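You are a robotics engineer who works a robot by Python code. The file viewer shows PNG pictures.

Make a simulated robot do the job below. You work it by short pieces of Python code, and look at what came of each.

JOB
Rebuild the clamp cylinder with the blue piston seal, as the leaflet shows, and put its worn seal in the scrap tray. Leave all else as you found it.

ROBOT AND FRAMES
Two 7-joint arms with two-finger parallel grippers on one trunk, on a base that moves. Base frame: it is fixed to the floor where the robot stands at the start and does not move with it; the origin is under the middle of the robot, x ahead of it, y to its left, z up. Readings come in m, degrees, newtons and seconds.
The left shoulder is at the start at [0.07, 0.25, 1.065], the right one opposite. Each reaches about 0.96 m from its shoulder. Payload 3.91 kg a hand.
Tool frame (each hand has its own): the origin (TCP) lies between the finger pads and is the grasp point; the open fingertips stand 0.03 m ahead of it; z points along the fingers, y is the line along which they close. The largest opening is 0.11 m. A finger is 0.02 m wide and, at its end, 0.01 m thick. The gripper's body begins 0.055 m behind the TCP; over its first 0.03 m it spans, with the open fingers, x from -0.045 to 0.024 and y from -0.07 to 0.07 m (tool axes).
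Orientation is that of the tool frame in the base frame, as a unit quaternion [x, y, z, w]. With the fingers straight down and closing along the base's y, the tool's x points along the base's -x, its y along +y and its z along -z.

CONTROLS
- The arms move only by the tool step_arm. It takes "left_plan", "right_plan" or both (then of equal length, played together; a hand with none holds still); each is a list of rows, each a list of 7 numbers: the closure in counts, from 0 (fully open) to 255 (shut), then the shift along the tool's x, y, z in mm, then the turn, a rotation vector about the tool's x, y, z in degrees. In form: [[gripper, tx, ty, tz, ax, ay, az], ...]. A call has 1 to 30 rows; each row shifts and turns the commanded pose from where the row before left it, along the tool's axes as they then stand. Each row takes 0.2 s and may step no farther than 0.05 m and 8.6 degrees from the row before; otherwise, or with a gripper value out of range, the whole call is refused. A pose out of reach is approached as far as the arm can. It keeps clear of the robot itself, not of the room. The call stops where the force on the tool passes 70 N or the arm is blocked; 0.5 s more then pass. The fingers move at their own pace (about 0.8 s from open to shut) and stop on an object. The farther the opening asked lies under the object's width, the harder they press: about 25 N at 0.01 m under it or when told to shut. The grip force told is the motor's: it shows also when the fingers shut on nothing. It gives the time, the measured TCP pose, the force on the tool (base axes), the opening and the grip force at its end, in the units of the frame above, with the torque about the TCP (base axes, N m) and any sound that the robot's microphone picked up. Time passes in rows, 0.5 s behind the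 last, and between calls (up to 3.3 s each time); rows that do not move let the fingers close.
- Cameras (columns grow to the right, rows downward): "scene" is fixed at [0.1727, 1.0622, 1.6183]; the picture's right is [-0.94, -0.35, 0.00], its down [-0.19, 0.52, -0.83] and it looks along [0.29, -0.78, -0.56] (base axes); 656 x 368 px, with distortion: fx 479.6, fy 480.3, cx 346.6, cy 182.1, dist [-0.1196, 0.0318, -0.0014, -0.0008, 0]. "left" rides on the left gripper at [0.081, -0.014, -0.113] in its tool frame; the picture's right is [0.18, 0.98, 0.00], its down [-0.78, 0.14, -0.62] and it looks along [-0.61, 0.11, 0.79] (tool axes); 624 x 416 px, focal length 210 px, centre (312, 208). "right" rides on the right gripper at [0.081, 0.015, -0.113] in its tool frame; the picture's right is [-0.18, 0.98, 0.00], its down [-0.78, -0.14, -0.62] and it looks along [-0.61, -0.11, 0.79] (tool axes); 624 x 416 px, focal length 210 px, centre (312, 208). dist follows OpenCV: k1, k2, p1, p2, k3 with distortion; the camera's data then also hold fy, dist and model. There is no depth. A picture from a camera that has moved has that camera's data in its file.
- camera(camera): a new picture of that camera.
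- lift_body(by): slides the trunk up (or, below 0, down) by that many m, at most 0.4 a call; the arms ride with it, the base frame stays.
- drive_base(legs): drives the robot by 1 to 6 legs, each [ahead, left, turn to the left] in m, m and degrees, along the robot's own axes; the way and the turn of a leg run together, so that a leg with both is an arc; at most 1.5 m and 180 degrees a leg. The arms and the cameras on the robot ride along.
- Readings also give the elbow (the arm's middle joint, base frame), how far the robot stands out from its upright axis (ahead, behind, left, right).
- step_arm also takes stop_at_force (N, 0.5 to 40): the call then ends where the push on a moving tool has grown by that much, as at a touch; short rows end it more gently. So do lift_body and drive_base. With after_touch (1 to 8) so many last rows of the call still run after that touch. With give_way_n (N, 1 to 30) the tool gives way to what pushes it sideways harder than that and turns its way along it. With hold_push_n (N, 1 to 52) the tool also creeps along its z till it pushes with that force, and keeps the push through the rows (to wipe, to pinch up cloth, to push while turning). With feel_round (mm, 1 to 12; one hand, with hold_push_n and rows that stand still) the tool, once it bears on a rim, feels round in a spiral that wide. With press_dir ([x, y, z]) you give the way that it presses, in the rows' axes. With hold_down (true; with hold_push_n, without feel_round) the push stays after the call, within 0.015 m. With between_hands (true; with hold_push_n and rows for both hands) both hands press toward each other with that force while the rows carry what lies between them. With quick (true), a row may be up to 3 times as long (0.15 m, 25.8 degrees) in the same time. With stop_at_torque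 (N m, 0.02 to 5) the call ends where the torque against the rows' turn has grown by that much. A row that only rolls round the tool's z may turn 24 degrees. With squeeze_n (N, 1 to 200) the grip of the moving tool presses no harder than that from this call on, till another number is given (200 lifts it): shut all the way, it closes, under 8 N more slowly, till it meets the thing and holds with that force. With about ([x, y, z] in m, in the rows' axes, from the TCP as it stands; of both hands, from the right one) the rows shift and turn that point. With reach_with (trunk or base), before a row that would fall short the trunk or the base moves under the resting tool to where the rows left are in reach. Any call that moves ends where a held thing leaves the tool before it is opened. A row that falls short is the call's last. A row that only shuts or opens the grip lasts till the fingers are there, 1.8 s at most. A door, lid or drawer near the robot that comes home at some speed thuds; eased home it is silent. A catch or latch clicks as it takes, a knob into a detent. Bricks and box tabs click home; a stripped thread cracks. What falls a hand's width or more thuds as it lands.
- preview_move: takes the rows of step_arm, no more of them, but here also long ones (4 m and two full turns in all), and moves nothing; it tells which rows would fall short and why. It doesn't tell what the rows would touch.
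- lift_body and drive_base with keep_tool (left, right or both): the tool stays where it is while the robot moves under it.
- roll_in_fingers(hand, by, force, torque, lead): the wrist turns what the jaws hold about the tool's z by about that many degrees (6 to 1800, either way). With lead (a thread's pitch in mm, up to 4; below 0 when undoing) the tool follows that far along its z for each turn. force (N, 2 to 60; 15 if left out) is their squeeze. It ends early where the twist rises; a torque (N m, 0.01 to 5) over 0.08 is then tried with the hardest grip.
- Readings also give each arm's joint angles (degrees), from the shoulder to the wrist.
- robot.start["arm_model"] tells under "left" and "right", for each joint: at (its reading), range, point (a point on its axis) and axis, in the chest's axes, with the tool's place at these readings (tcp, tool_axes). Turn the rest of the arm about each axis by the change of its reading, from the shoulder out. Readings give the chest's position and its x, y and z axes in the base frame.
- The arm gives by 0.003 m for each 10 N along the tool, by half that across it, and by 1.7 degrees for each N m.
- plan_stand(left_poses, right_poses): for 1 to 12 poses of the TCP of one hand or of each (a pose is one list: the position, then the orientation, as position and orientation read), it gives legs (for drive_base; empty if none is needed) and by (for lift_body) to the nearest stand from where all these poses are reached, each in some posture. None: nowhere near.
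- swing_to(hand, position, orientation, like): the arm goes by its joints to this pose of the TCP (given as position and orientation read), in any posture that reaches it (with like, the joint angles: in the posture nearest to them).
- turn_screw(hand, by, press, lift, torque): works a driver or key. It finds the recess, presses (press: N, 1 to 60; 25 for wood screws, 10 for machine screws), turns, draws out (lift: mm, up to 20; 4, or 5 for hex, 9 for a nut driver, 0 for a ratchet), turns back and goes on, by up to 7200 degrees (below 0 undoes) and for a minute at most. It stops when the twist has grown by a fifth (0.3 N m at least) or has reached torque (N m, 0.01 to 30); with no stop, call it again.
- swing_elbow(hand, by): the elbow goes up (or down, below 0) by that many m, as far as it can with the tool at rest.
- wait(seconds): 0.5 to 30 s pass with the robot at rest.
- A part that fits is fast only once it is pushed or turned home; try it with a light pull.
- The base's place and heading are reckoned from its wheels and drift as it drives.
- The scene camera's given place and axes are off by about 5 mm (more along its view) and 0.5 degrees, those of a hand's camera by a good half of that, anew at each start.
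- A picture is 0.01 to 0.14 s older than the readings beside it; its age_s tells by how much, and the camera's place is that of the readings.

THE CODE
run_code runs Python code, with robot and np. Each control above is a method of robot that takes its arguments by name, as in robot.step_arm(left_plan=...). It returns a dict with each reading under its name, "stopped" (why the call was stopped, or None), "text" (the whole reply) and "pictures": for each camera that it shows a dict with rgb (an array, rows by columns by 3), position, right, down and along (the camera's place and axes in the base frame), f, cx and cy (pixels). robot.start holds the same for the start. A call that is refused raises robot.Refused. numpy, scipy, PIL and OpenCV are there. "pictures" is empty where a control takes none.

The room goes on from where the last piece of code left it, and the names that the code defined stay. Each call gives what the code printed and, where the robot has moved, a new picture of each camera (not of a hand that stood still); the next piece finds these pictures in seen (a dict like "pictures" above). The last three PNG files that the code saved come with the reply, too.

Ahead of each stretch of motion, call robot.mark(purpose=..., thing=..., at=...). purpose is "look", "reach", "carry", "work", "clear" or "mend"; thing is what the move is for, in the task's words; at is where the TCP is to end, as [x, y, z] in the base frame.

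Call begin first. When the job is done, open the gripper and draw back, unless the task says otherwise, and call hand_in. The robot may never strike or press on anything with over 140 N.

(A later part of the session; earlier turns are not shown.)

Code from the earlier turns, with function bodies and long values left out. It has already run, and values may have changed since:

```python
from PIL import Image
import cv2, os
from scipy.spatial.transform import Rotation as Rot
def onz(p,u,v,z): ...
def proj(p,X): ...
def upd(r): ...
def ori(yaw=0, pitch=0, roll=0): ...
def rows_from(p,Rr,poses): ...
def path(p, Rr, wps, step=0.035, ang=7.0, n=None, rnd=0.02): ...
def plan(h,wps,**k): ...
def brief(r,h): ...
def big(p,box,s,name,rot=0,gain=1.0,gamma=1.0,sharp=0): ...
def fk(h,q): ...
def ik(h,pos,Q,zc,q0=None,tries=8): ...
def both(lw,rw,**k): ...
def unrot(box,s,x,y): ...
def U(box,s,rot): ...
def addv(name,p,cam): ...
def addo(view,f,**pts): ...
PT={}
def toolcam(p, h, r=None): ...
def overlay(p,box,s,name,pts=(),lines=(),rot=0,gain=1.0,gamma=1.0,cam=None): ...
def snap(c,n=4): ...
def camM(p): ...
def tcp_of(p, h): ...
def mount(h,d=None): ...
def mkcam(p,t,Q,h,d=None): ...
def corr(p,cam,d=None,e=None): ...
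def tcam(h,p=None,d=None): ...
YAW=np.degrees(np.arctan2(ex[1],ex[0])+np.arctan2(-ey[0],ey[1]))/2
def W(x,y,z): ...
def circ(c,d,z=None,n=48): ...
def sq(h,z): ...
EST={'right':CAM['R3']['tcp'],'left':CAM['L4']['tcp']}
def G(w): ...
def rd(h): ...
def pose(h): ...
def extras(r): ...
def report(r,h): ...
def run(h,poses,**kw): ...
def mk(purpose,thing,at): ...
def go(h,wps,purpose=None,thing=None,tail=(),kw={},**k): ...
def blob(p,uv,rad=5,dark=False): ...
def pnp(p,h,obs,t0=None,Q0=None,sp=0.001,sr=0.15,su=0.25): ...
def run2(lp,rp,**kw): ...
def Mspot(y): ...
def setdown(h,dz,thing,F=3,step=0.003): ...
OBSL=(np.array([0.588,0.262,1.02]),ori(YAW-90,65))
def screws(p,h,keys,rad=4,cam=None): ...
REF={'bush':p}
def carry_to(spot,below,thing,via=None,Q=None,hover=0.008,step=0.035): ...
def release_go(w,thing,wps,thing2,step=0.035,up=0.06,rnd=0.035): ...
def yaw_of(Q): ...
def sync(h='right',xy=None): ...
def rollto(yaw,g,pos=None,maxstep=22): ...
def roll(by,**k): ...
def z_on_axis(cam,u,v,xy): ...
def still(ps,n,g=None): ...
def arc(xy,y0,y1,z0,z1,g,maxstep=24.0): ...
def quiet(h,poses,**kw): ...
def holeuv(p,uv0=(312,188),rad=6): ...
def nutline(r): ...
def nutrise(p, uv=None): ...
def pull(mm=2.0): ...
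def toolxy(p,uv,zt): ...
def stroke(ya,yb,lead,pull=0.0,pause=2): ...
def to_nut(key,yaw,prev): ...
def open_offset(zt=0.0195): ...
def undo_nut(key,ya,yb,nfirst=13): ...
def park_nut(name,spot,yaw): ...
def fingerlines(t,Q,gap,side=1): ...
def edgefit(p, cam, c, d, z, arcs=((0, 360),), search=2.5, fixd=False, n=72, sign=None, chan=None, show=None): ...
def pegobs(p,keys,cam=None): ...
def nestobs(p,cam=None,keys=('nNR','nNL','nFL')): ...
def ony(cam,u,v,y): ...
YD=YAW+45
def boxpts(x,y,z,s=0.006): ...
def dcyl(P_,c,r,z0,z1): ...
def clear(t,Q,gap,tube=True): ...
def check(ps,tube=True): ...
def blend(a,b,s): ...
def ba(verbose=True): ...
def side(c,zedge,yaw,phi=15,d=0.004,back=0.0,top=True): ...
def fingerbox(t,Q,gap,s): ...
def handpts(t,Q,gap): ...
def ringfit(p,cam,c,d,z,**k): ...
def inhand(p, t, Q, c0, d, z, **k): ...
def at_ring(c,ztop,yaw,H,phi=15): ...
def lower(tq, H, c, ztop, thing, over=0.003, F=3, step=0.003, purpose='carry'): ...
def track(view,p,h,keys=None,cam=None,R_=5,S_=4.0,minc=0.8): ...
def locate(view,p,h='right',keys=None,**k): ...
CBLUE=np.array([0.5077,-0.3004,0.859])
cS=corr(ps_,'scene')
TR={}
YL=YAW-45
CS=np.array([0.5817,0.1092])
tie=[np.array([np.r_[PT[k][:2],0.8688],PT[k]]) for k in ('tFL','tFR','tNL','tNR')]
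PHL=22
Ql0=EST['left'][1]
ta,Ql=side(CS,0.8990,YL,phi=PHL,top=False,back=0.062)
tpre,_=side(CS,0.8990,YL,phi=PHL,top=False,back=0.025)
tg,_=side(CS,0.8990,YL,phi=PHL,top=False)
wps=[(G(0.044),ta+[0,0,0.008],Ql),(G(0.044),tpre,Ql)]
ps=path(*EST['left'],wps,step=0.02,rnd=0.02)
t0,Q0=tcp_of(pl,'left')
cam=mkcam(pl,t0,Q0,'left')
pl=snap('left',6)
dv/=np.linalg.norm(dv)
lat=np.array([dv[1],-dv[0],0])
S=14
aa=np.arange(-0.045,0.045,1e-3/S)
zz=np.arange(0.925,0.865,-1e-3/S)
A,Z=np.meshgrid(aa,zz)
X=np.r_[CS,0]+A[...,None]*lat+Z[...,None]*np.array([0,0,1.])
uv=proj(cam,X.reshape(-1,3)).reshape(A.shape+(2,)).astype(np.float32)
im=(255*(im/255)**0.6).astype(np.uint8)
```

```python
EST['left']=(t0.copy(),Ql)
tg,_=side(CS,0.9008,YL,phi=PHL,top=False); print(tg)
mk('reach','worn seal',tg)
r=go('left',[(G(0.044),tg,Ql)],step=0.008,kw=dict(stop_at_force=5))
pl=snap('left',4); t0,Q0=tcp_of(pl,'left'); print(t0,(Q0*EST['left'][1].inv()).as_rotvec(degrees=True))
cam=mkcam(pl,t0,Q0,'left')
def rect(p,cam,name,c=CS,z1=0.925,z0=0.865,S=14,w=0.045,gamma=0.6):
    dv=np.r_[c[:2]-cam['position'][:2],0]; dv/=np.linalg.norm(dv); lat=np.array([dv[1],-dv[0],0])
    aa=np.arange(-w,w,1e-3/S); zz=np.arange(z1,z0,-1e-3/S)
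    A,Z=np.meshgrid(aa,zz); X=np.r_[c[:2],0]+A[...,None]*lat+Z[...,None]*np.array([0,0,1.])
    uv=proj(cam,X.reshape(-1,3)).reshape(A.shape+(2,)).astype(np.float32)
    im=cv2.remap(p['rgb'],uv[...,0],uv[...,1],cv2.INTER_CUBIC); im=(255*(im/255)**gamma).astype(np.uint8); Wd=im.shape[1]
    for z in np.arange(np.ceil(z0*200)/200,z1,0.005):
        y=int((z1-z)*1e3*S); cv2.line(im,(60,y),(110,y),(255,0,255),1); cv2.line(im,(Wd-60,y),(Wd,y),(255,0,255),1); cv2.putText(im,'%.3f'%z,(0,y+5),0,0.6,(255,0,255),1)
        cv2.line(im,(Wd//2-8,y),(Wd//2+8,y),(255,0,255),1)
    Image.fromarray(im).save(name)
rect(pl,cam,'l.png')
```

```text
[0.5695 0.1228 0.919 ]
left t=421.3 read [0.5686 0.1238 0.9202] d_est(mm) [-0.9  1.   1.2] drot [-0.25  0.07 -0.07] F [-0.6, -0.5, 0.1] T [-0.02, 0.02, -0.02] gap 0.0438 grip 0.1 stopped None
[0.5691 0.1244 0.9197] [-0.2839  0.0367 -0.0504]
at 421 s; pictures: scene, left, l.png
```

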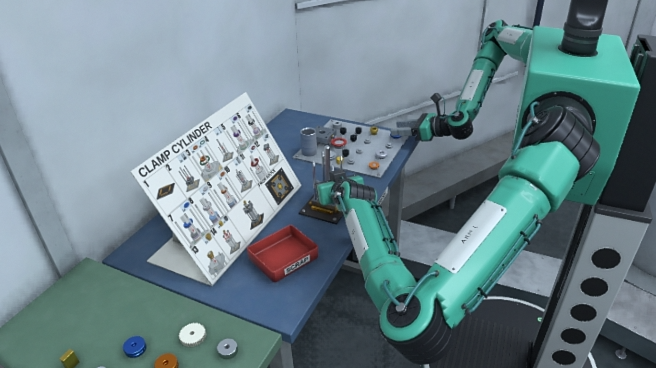

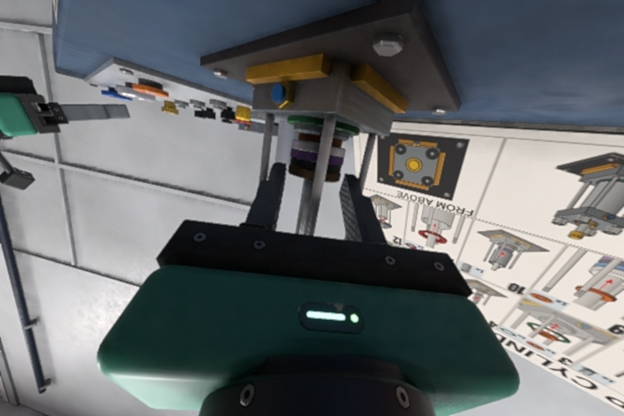

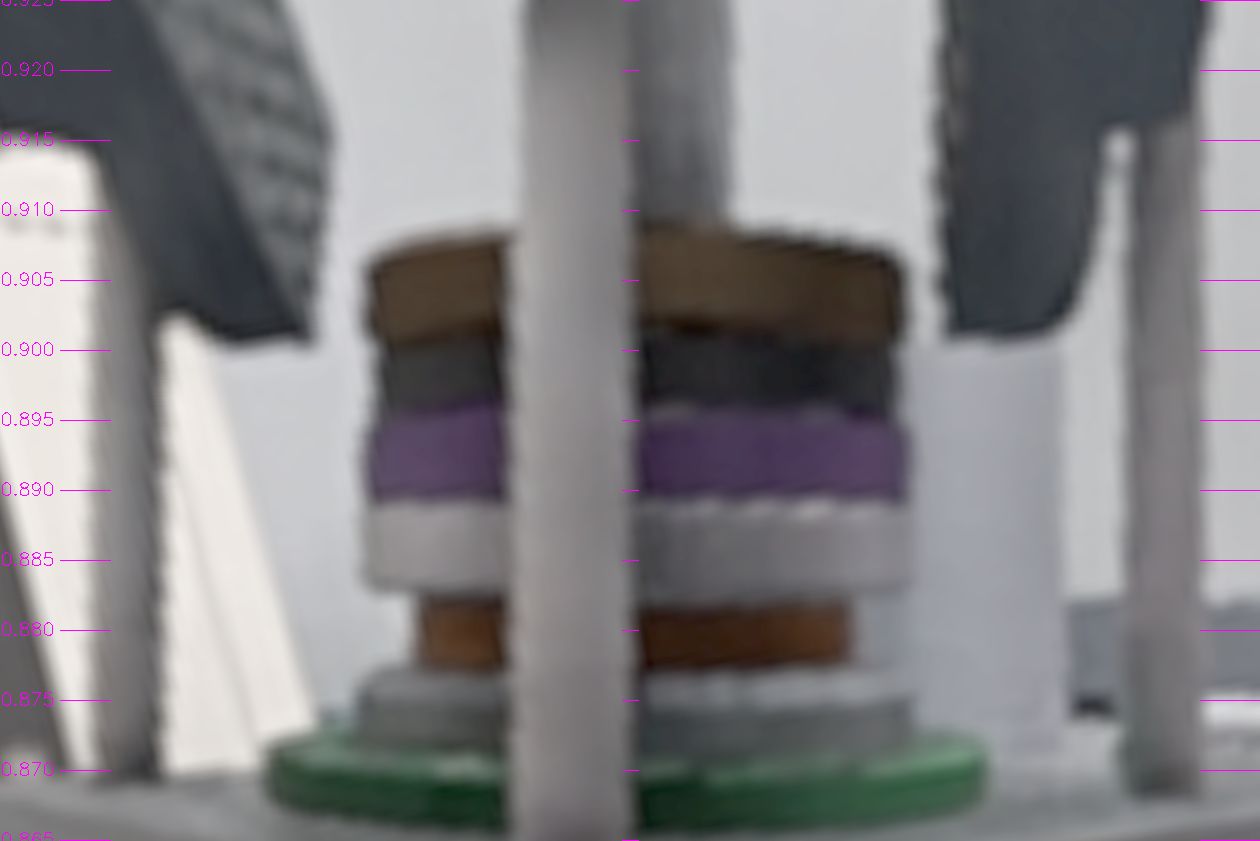

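```python
fw=np.array([np.cos(np.radians(YL)),np.sin(np.radians(YL)),0]); lat=np.array([fw[1],-fw[0],0])
t=EST['left'][0]+0.0013*fw+0.0006*lat-[0,0,0.0007]
mk('reach','worn seal',t); r=run('left',[(G(0.044),t,Ql),(255,t,Ql),(255,t,Ql)])
mk('carry','worn seal',t+[0,0,0.012]); r=go('left',[(255,t+[0,0,0.012],Ql)],step=0.005,tail=(255,255),kw=dict(stop_at_force=8))
print(r.get('left_mean force'))
pl=snap('left',4); t0,Q0=tcp_of(pl,'left'); print(t0)
cam=mkcam(pl,t0,Q0,'left'); rect(pl,cam,'l.png',z1=0.935)
```

```text
left t=422.1 read [0.5709 0.122  0.9186] d_est(mm) [1.  0.6 0.3] drot [-0.25  0.14  0.2 ] F [-0.2, -1.1, 0.4] T [0.03, 0.01, 0.0] gap 0.0371 grip 24.4 stopped None
left t=423.5 read [0.5703 0.1225 0.9308] d_est(mm) [0.4 1.1 0.5] drot [-0.25  0.14  0.2 ] F [0.2, -0.3, -0.4] T [-0.01, -0.01, -0.04] gap 0.0371 grip 25.0 stopped None
[-0.19, -0.05, -0.09]
[0.5699 0.1224 0.9311]
at 424 s; pictures: scene, left, l.png
```

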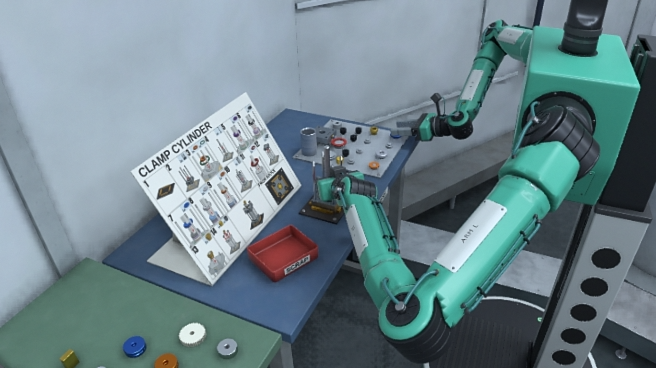

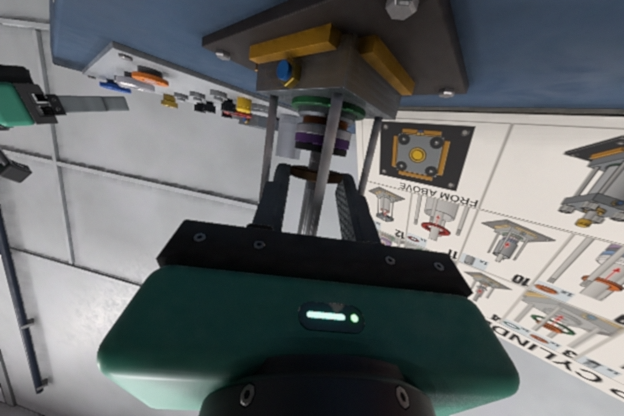

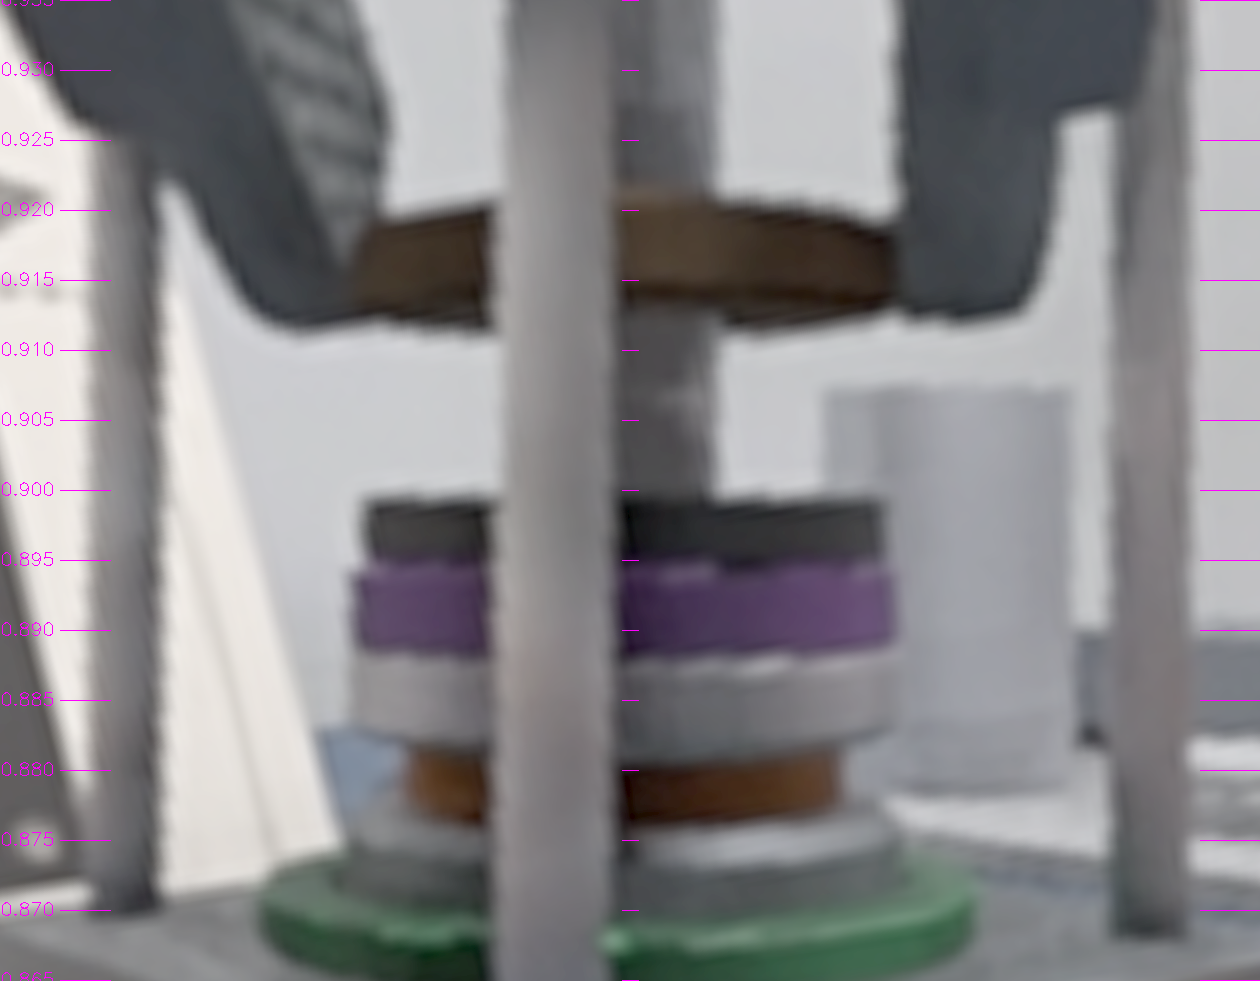

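```python
t=EST['left'][0]
mk('carry','worn seal',np.r_[t[:2],1.0]); r=go('left',[(255,np.r_[t[:2],1.0],Ql)],step=0.014,tail=(255,255))
print(r.get('left_mean force'))
pl=snap('left',3); t0,Q0=tcp_of(pl,'left'); print(t0)
cam=mkcam(pl,t0,Q0,'left'); rect(pl,cam,'l.png',z1=1.025,S=6)
```

```text
left t=425.2 read [0.5699 0.1224 0.9999] d_est(mm) [-0.   1.  -0.1] drot [-0.25  0.14  0.2 ] F [-0.4, -0.2, -0.4] T [-0.03, 0.01, -0.01] gap 0.0371 grip 25.0 stopped None
[-0.38, -0.19, -0.25]
[0.5692 0.1229 1.0001]
at 425 s; pictures: scene, left, l.png
```

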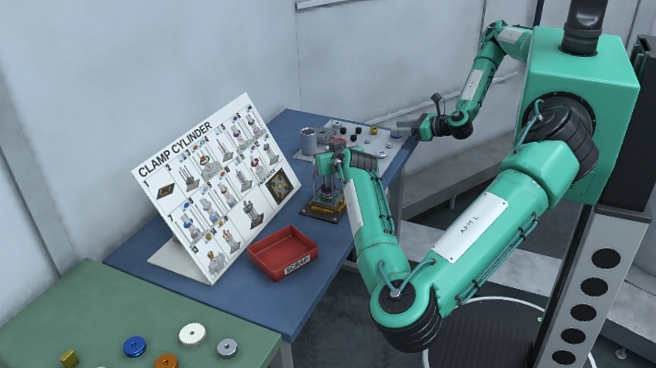

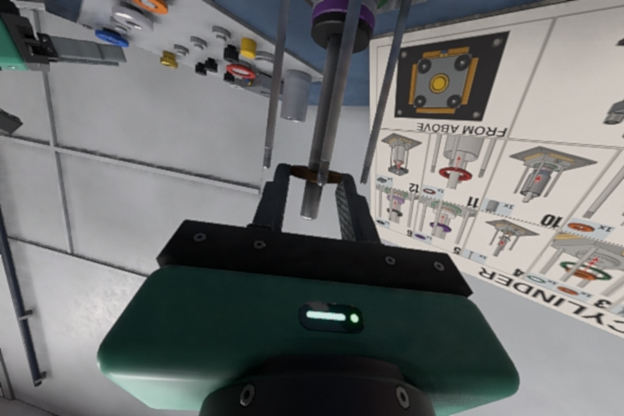

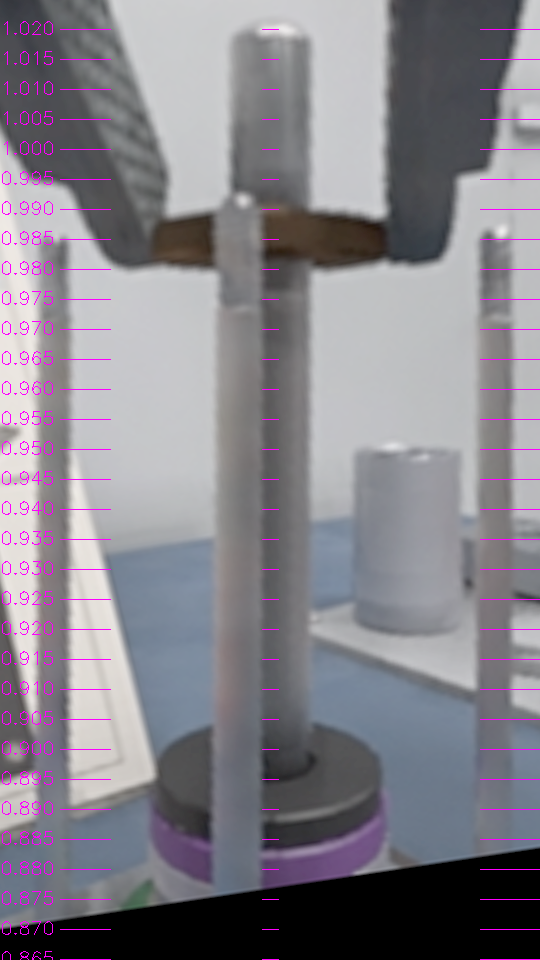

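```python
print('leaflet foot',onz(cS,211,285,0.841),onz(cS,302,186,0.841))
t=EST['left'][0]; HW=Ql.inv().apply(np.r_[CS,0.903+(1.0-0.9183)]-t); print(HW)
Qt=ori(-58,42); cw=np.array([0.606,0.333,0.8585]); tt=cw-Qt.apply(HW); print(tt)
ringpts=Ql.inv().apply(np.vstack([circ((0,0),0.038,0.003),circ((0,0),0.038,-0.003)]))+HW
print('ring lowest',(tt+Qt.apply(ringpts))[:,2].min())
def traydist(P):
    ks=['FL','FR','NR','NL','FL']; d=1
    for a,b in zip(ks[:-1],ks[1:]):
        A,B=TR[a][:2],TR[b][:2]; s=np.clip((P[:,:2]-A)@(B-A)/((B-A)@(B-A)),0,1); h=np.linalg.norm(P[:,:2]-A-s[:,None]*(B-A),axis=1)
        d=min(d,np.hypot(h,np.clip(P[:,2]-0.875,0,None)).min())
    return d
wps=[(255,np.r_[t[:2],1.072],Ql),(255,np.array([0.572,0.22,1.05]),ori(-52,60)),(255,tt+[-0.004,-0.008,0.075],Qt),(255,tt+[0,0,0.004],Qt)]
ps=path(t,Ql,wps,step=0.028,rnd=0.02); check(ps[3:],False)
for g,a,b in ps:
    F_,B_=handpts(a,b,0.038); print(a,'ring low',(a+b.apply(ringpts))[:,2].min().round(4),'tray',round(traydist(F_),3),round(traydist(B_),3),round(traydist(a+b.apply(ringpts)),3))
pv=robot.preview_move(left_plan=rows_from(t,Ql,ps)); print(pv['text'][:300])
```

```text
leaflet foot [0.7129 0.4767 0.841 ] [0.684  0.0571 0.841 ]
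[0.0078 0.0006 0.0214]
[0.601  0.3399 0.8797]
ring lowest 0.847486523161544
{'f_rod': (30, 0), 'f_table': (17, 12)}
[0.5699 0.1214 1.0144] ring low 0.9961 tray 0.173 0.097 0.182
[0.5699 0.1214 1.0407] ring low 1.0224 tray 0.194 0.119 0.2
[0.57   0.1241 1.0635] ring low 1.0452 tray 0.211 0.138 0.216
[0.5704 0.1421 1.0674] ring low 1.048 tray 0.206 0.138 0.209
[0.5709 0.1677 1.0617] ring low 1.0411 tray 0.188 0.132 0.191
[0.5714 0.1933 1.056 ] ring low 1.0341 tray 0.172 0.131 0.175
[0.5726 0.2179 1.0484] ring low 1.0253 tray 0.156 0.129 0.16
[0.5762 0.2389 1.0339] ring low 1.0091 tray 0.137 0.124 0.14
[0.5806 0.2585 1.0172] ring low 0.9906 tray 0.118 0.117 0.118
[0.585  0.2782 1.0004] ring low 0.9722 tray 0.101 0.11 0.098
[0.5894 0.2979 0.9836] ring low 0.9539 tray 0.082 0.103 0.079
[0.5938 0.3176 0.9668] ring low 0.9356 tray 0.066 0.099 0.065
[0.5972 0.3314 0.9468] ring low 0.9146 tray 0.05 0.093 0.051
[0.5989 0.3356 0.9214] ring low 0.8892 tray 0.034 0.071 0.035
[0.6003 0.3386 0.8954] ring low 0.8632 tray 0.019 0.045 0.029
[0.601  0.3399 0.8837] ring low 0.8515 tray 0.018 0.033 0.029
every row is in reach
at 425 s; pictures: scene
```

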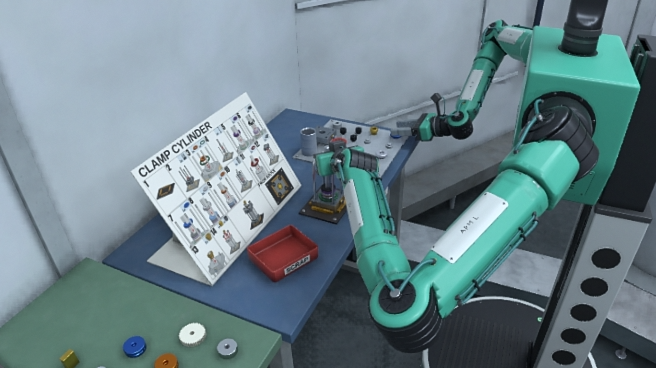

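```python
wps[-1]=(255,tt+[0,0,0.001],Qt)
ps=path(t,Ql,wps,step=0.028,rnd=0.02)
mk('carry','worn seal',tt); r=run('left',ps)
pl=snap('left',2); big(pl,(150,0,480,300),3,'l.png',rot=180,gamma=0.7)
```

```text
left t=429.6 read [0.5999 0.3428 0.8816] d_est(mm) [-1.1  2.9  0.9] drot [-0.32 -0.16  0.13] F [0.0, -0.7, 0.3] T [0.0, 0.0, 0.01] gap 0.0371 grip 24.6 stopped None
at 430 s; pictures: scene, left, l.png
```

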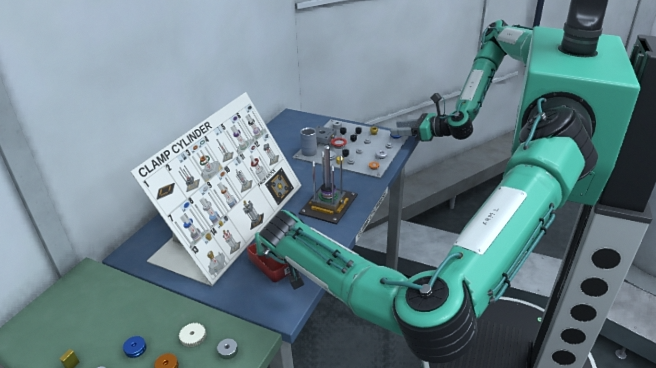

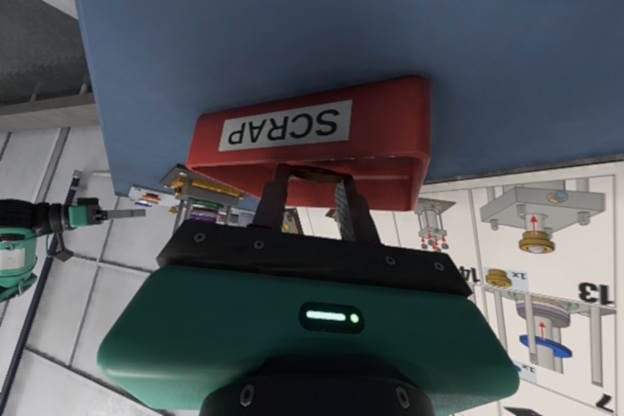

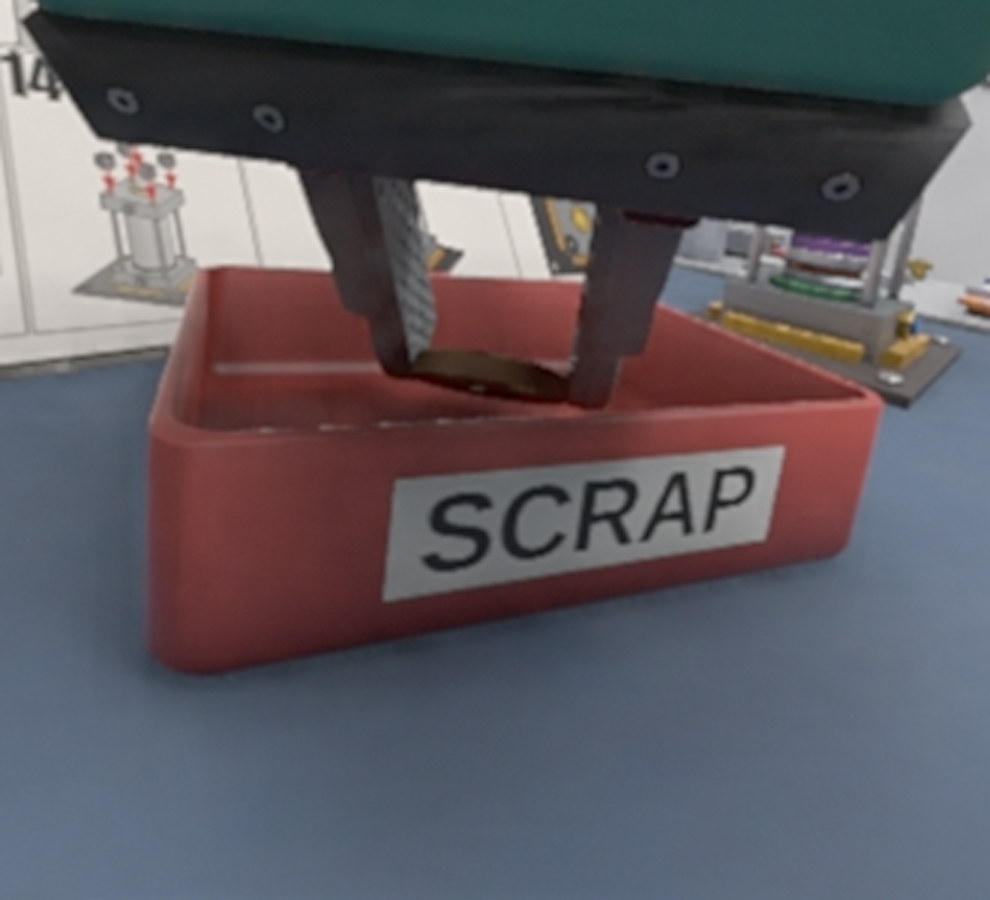

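```python
t,Q=EST['left']; print(OBSL)
wps=[(G(0.05),t+[0,0,0.055],Q),(0,np.array([0.592,0.30,1.0]),ori(-78,55)),(0,np.array(OBSL[0])-[0,0.002,0],OBSL[1])]
ps=path(t,Q,wps,step=0.03,rnd=0.03); check(ps,False)
print([round(min(traydist(x) for x in handpts(a,b,0.1102*(1-g/255))),3) for g,a,b in ps])
mk('clear','worn seal',OBSL[0]); r=run('left',[(G(0.05),t,Q)]+ps)
ps_=snap('scene',2); big(ps_,(220,120,420,300),5,'s.png')
```

```text
(array([0.588, 0.262, 1.02 ]), Rotation.from_matrix(array([[ 0.0226,  0.9986, -0.0485],
                            [ 0.422 , -0.0536, -0.905 ],
                            [-0.9063,  0.    , -0.4226]])))
{'f_table': (31, 0)}
[np.float64(0.017), np.float64(0.033), np.float64(0.044), np.float64(0.065), np.float64(0.084), np.float64(0.09), np.float64(0.089), np.float64(0.088), np.float64(0.087)]
left t=432.9 read [0.5876 0.2607 1.02  ] d_est(mm) [-0.4  0.7  0. ] drot [-0.34 -0.14  0.28] F [-0.9, 0.1, 0.2] T [0.0, 0.02, 0.0] gap 0.11 grip 0.2 stopped None
at 433 s; pictures: scene, left, s.png
```

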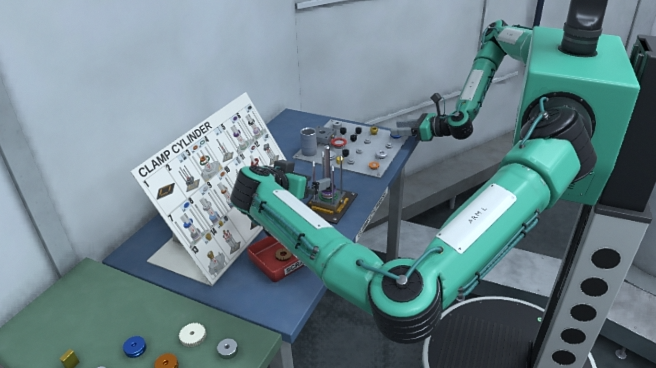

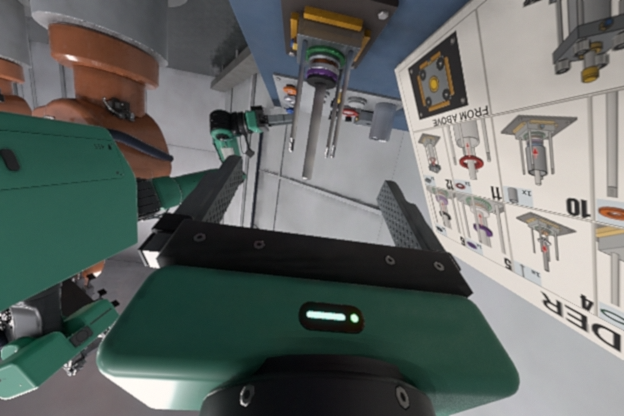

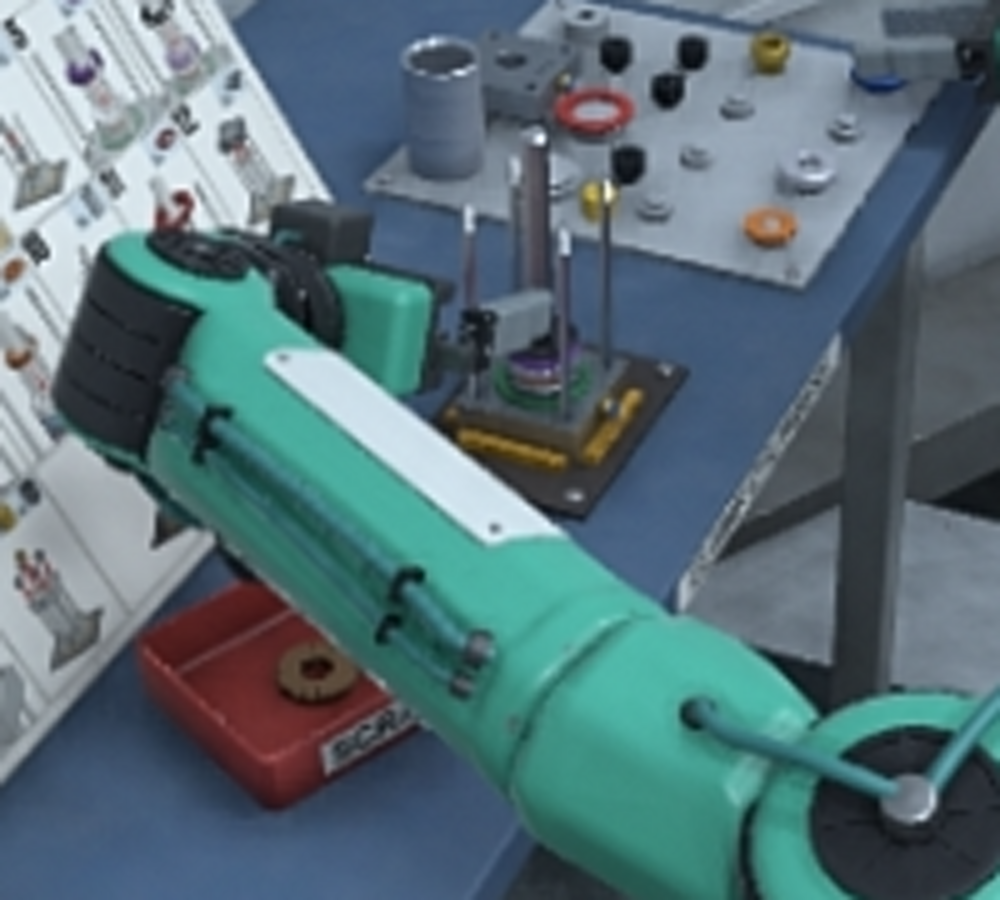

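```python
pl=snap('left',4); tqL=locate('LS',pl,'left'); cL=mkcam(pl,*tqL,'left'); PL_bare=pl
overlay(pl,(270,0,400,190),5,'l.png',pts=[PT[k] for k in ('nNL','nFL','nNR','tFL','tFR','tNL','tNR','rod')],lines=[circ(CS,0.036,0.900)]+tie,cam=cL,rot=180,gamma=0.7)
p=snap('right',4); t0,Q0=tcp_of(p,'right'); print(t0,(Q0*EST['right'][1].inv()).as_rotvec(degrees=True))
cam=mkcam(p,t0,Q0,'right')
tq=locate('RS2',p); cam=mkcam(p,*tq,'right'); print(tq[0])
for zt in (0.858,0.8586,0.8592):
    print(zt,edgefit(p,cam,CBLUE,0.0385,zt,arcs=((-100,100),),chan=(-1,0,1)))
c,dd,e=edgefit(p,cam,CBLUE,0.0385,0.8586,arcs=((-100,100),),chan=(-1,0,1))
overlay(p,(280,170,360,240),10,'r.png',lines=[circ(c,dd,0.8586),circ(c,dd,0.8526),circ(c,0.0145,0.8586)],cam=cam)
```

```text
tracked ['jNL', 'kNL', 'nNR', 'cNL', 'bNL', 'nFL']
pnp d(mm) [0.29 2.33 0.3 ] drot [ 0.02 -0.17 -0.1 ] sd [0.48 0.94 0.59] res [-0.5 -0.3 -0.  -0.1 -0.2  0.2  0.8  0.2 -0.5 -0.2  0.6  0.3]
  true-est mm [0.1 2.9 0.2] rot [-0.12 -0.24 -0.  ]
[ 0.4894 -0.2995  0.8876] [ 0.1975 -0.0512  0.1351]
tracked ['nFR']
pnp d(mm) [ 0.18 -0.13 -0.04] drot [-0.01 -0.   -0.03] sd [0.8  0.91 0.74] res [ 0. -0.]
  true-est mm [ 1.1 -0.2  0.5] rot [ 0.09 -0.03  0.04]
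[ 0.4886 -0.2995  0.887 ]
0.858 (array([ 0.5104, -0.3017]), np.float64(0.039012781702317034), 0.012438137650609)
0.8586 (array([ 0.5099, -0.3018]), np.float64(0.03882017047537099), 0.028304867802630477)
0.8592 (array([ 0.5094, -0.3018]), np.float64(0.0386655972901282), 0.029999870542715603)
at 433 s; pictures: l.png, r.png
```

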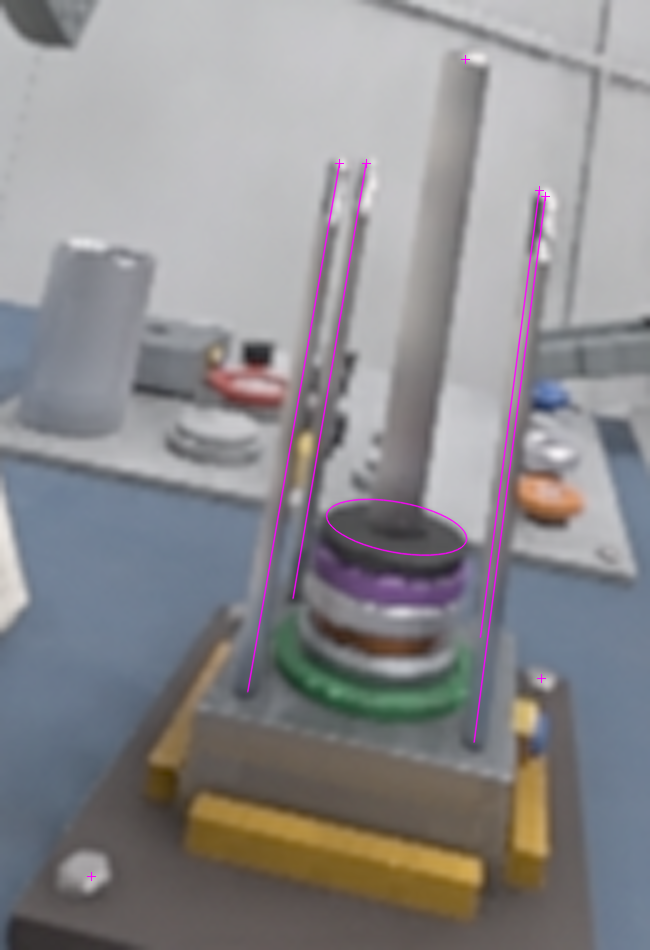

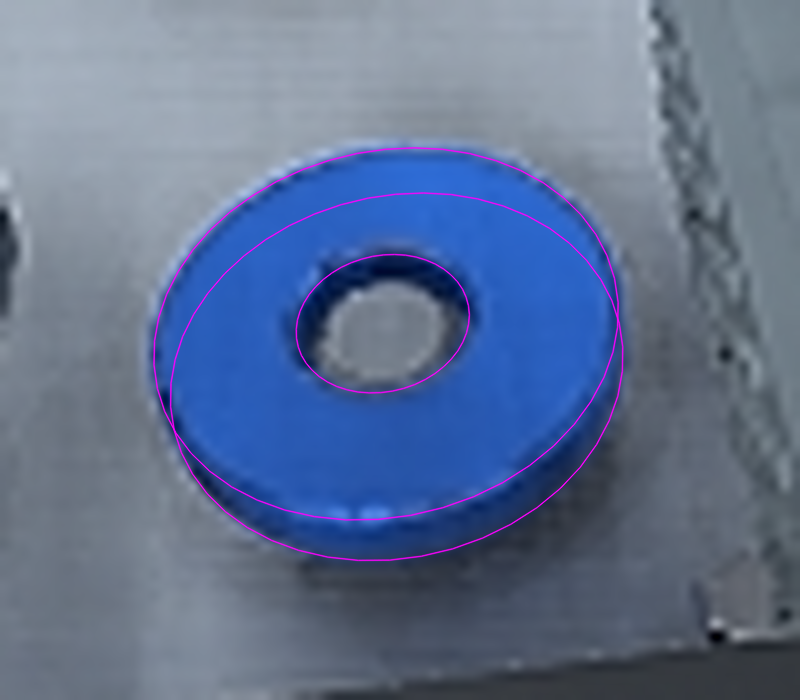

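```python
CBLUE=np.r_[c,0.8586]
EST['right']=(tq[0].copy(),EST['right'][1])
tb,Qb=side(CBLUE,0.8526,YAW,d=0.005); print(tb)
r=go('right',[(G(0.048),tb,Qb)],'reach','blue piston seal',step=0.009)
p=snap('right',3); t0,Q0=tcp_of(p,'right'); t0=(t0+EST['right'][0])/2; Q0=Rot.concatenate([Q0,Qb]).mean(); cam=mkcam(p,t0,Q0,'right'); print(t0)
c2,dd,e=edgefit(p,cam,CBLUE,0.0385,0.8586,arcs=((-100,100),),chan=(-1,0,1)); print(c2,dd,e, Q0.inv().apply(np.r_[c2,0.8586]-t0))
overlay(p,(265,150,365,230),9,'r.png',lines=[circ(c2,dd,0.8586),circ(c2,dd,0.8526)]+fingerbox(t0,Q0,0.048,1)+fingerbox(t0,Q0,0.048,-1),cam=cam)
```

```text
[ 0.4906 -0.3007  0.8681]
right t=434.1 read [ 0.4898 -0.3009  0.8669] d_est(mm) [-0.8 -0.2 -1.2] drot [0.17 0.04 0.02] F [-0.4, -1.0, -0.7] T [0.02, 0.01, -0.01] gap 0.0484 grip 0.1 stopped None
[ 0.4906 -0.3013  0.868 ]
[ 0.5111 -0.3022] 0.03851837572790469 0.018597406408333024 [-0.0038 -0.0002  0.0223]
at 434 s; pictures: scene, right, r.png
```

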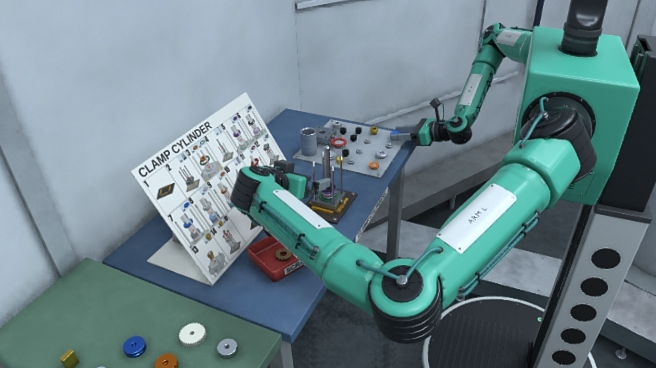

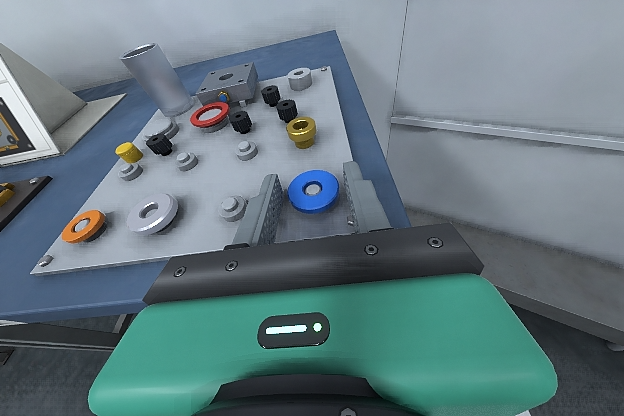

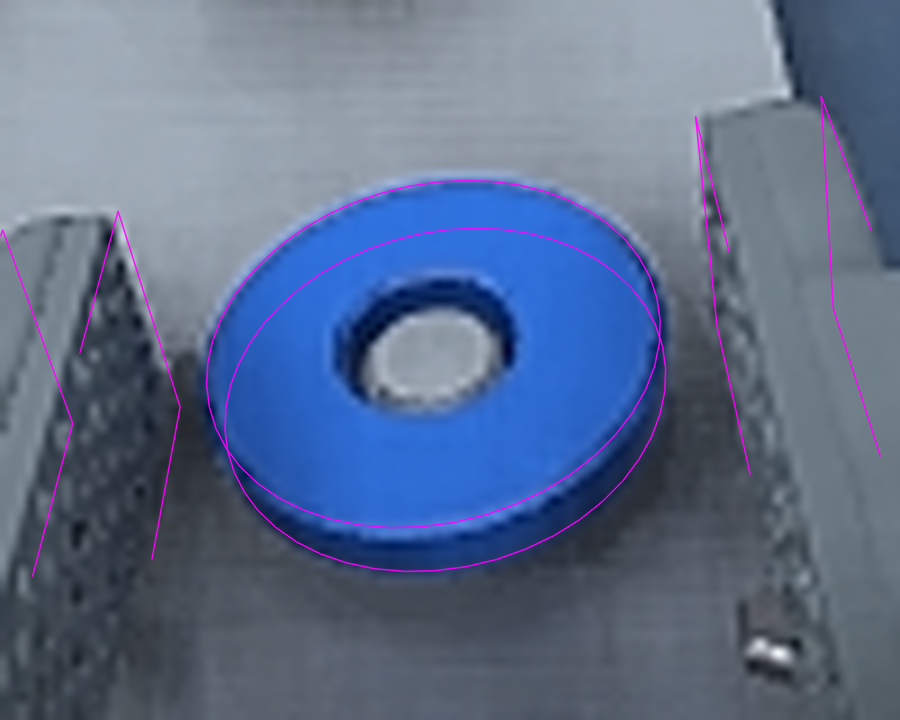

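```python
t,Q=EST['right']
r=run('right',[(255,t,Q),(255,t,Q)])
assert 0.035<r['right_finger_gap']<0.040
p=snap('right',3); REF['blue1']=p
HBL=inhand(p,t0,Q0,np.r_[c2,0.8586],0.0385,0.8586,arcs=((-70,70),),chan=(-1,0,1),fixd=True); print(HBL)
RODC=np.array([0.5819,0.1092])
th,Qh=at_ring(RODC,1.0325,YD,HBL); print(th)
wps=[(255,t+[0,0,0.045],Q),(255,np.array([0.495,-0.15,0.99]),ori(YAW+12,75,180)),(255,np.array([0.53,0.03,1.07]),ori(YD-8,75,180)),(255,th+[0,0,0.022],Qh),(255,th,Qh)]
ps=path(t,Q,wps,step=0.032,rnd=0.025); check(ps[3:]); print(len(ps),[ (a+b.apply(HBL)).round(4) for g,a,b in ps[-6:]])
mk('carry','blue piston seal',at_ring(RODC,0.906,YD,HBL)[0]); r=run('right',ps)
p=snap('right',4); pl=snap('left',4)
t0,Q0=tcp_of(p,'right'); print(t0,(Q0*Qh.inv()).as_rotvec(degrees=True))
big(p,(265,150,365,240),9,'r.png'); rect(pl,cL,'l.png',z1=1.045,z0=0.975)
```

```text
right t=435.2 read [ 0.4899 -0.3013  0.8673] d_est(mm) [-0.7 -0.6 -0.8] drot [-0.24  0.12 -0.  ] F [-0.5, 0.0, 0.0] T [-0.01, 0.03, -0.01] gap 0.0385 grip 24.5 stopped None
  ring fit [ 0.5113 -0.3017] 0.0385 0.01
[-0.0038 -0.0007  0.0224]
[0.567  0.0949 1.0419]
{'f_rod': (14, 13)}
17 [array([ 0.54  , -0.0003,  1.0424]), array([0.5452, 0.0296, 1.0546]), array([0.5557, 0.0588, 1.0589]), array([0.5707, 0.0877, 1.0564]), array([0.5818, 0.109 , 1.0455]), array([0.5819, 0.1092, 1.0325])]
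right t=439.7 read [0.5679 0.0947 1.0404] d_est(mm) [ 0.9 -0.2 -1.5] drot [-0.    0.23 -0.06] F [0.6, 0.3, -0.7] T [-0.02, -0.05, 0.01] gap 0.0385 grip 25.1 stopped None
[0.5686 0.0944 1.0412] [ 0.0323  0.2171 -0.0459]
at 440 s; pictures: scene, right, r.png, l.png
```

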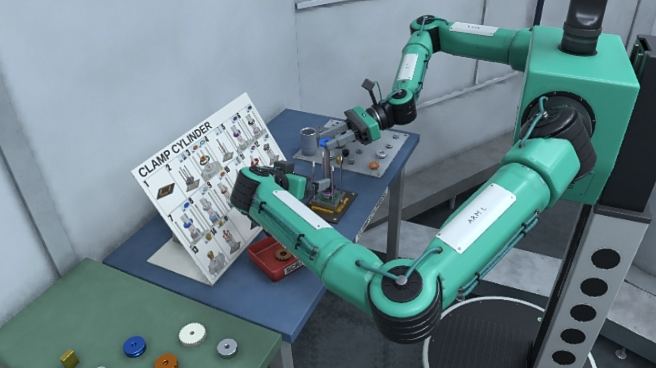

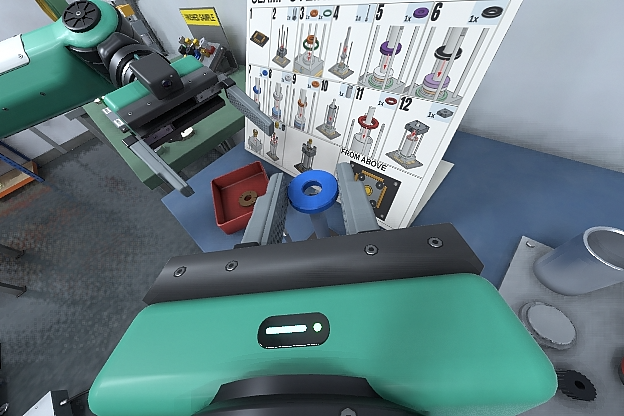

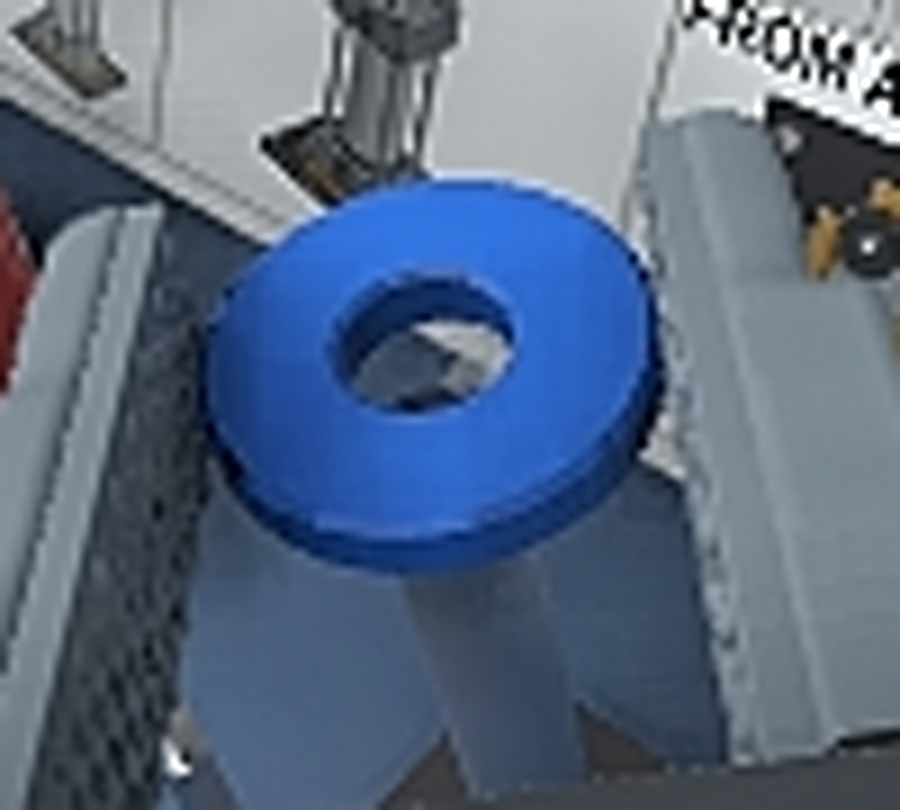

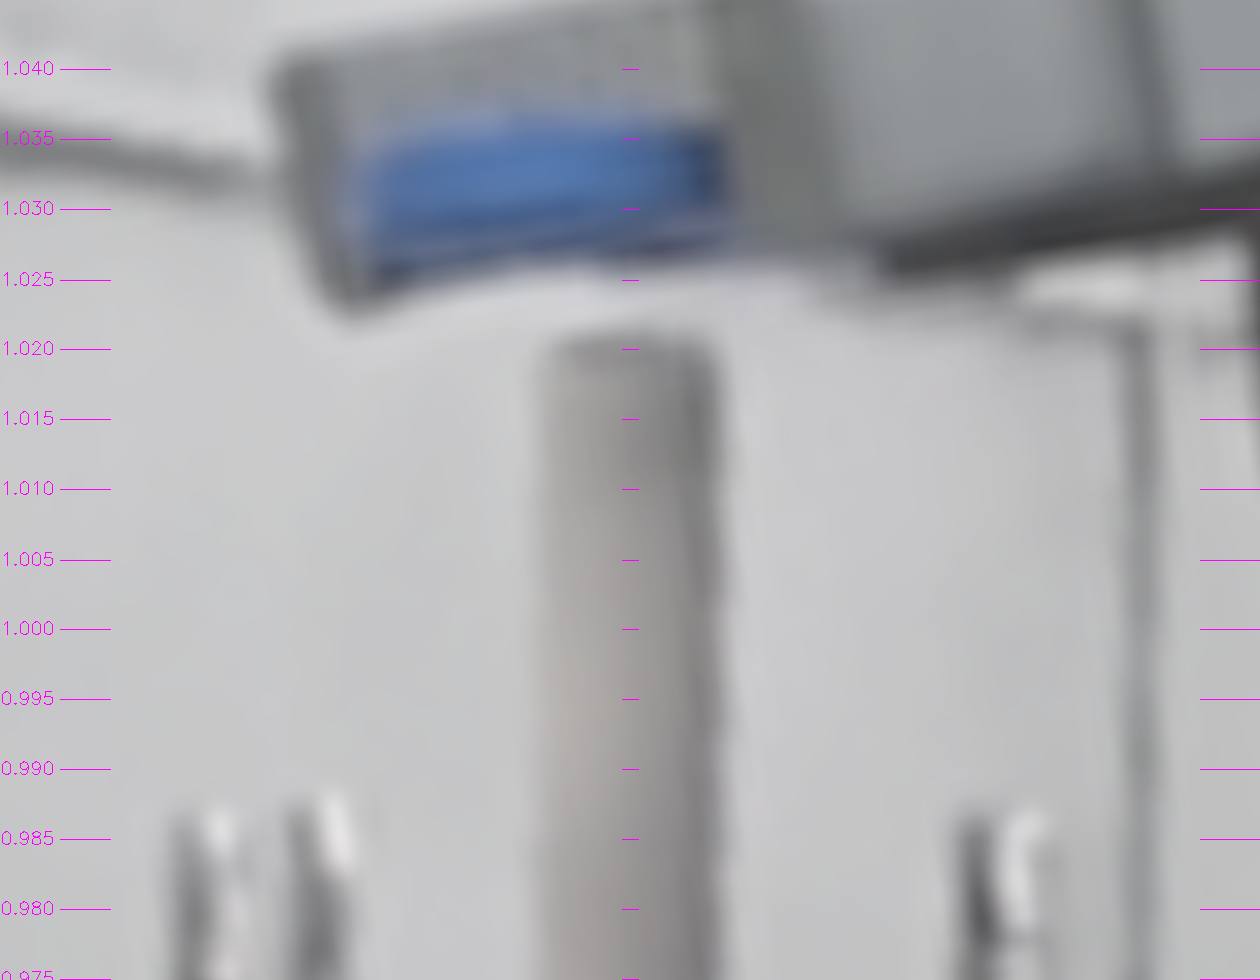

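```python
def rodoff(p,cam,zs,c=RODC,r=0.007,chan=None,span=0.011):
    # sideways offset of an upright rod from the two silhouette edges
    dv=np.r_[c[:2]-cam['position'][:2],0]; dv/=np.linalg.norm(dv); lat=np.array([dv[1],-dv[0],0])
    aa=np.arange(-span,span,5e-5); A,Z=np.meshgrid(aa,zs); X=np.r_[c[:2],0]+A[...,None]*lat+Z[...,None]*np.array([0,0,1.])
    uv=proj(cam,X.reshape(-1,3)).reshape(A.shape+(2,)).astype(np.float32)
    im=cv2.remap(p['rgb'].astype(np.float32),uv[...,0],uv[...,1],cv2.INTER_CUBIC).mean(0)
    if chan is not None: im=(im@np.array(chan,float))[:,None]
    g=np.linalg.norm(im[12:]-im[:-12],axis=1); a=aa[6:-6]
    m1=abs(a+r)<0.0028; m2=abs(a-r)<0.0028; l,rr=a[m1][g[m1].argmax()],a[m2][g[m2].argmax()]
    print('  edges mm',round(l*1000,2),round(rr*1000,2),'mid',round((l+rr)*500,2),'lat',lat[:2].round(2)); return (l+rr)/2*lat
te=(t0+EST['right'][0])/2; Qe=Rot.concatenate([Q0,Qh]).mean(); cam=mkcam(p,te,Qe,'right')
print('ring by pose',te+Qe.apply(HBL))
rodoff(p,cam,np.arange(0.975,0.995,0.001),chan=(1,0,-1)); rodoff(pl,cL,np.arange(1.0,1.016,0.001))
cc,dd,e=edgefit(p,cam,te+Qe.apply(HBL),0.0385,(te+Qe.apply(HBL))[2],arcs=((-20,110),),chan=(-1,0,1),fixd=True); print(cc,e)
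rect(p,cam,'r.png',c=RODC,z1=1.045,z0=0.96,S=10,gamma=0.8)
```

```text
ring by pose [0.5827 0.109  1.0321]
  edges mm -7.55 6.4 mid -0.58 lat [ 0.77 -0.63]
  edges mm -6.3 6.95 mid 0.32 lat [-1.   -0.01]
[0.5827 0.1091] 0.09194184982626825
at 440 s; pictures: r.png
```

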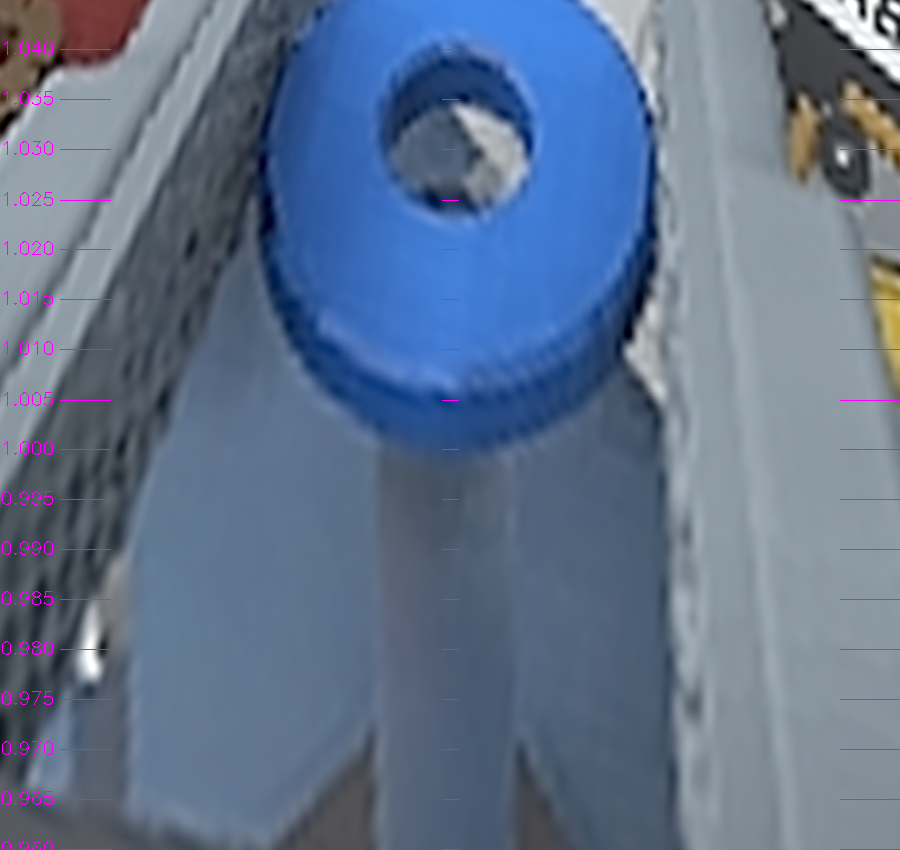

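```python
EST['right']=(te.copy(),Qh)
d=np.array([-0.0011,0.00065,0])
mk('carry','blue piston seal',te+d-[0,0,0.126])
r=go('right',[(255,te+d-[0,0,0.003],Qh),(255,te+d-[0,0,0.024],Qh)],step=0.005,rnd=0,tail=(255,255),kw=dict(stop_at_force=5))
print(r.get('right_mean force'))
p=snap('right',3); pl=snap('left',3)
big(p,(265,150,365,240),8,'r.png'); rect(pl,cL,'l.png',z1=1.035,z0=0.975,S=10)
```

```text
right t=441.5 read [0.566  0.096  1.0183] d_est(mm) [-0.7  0.7  0.7] drot [-0.    0.23 -0.06] F [-0.1, 0.3, 0.1] T [-0.02, -0.01, 0.03] gap 0.0385 grip 25.0 stopped None
[0.11, -0.12, -0.41]
at 442 s; pictures: scene, right, r.png, l.png
```

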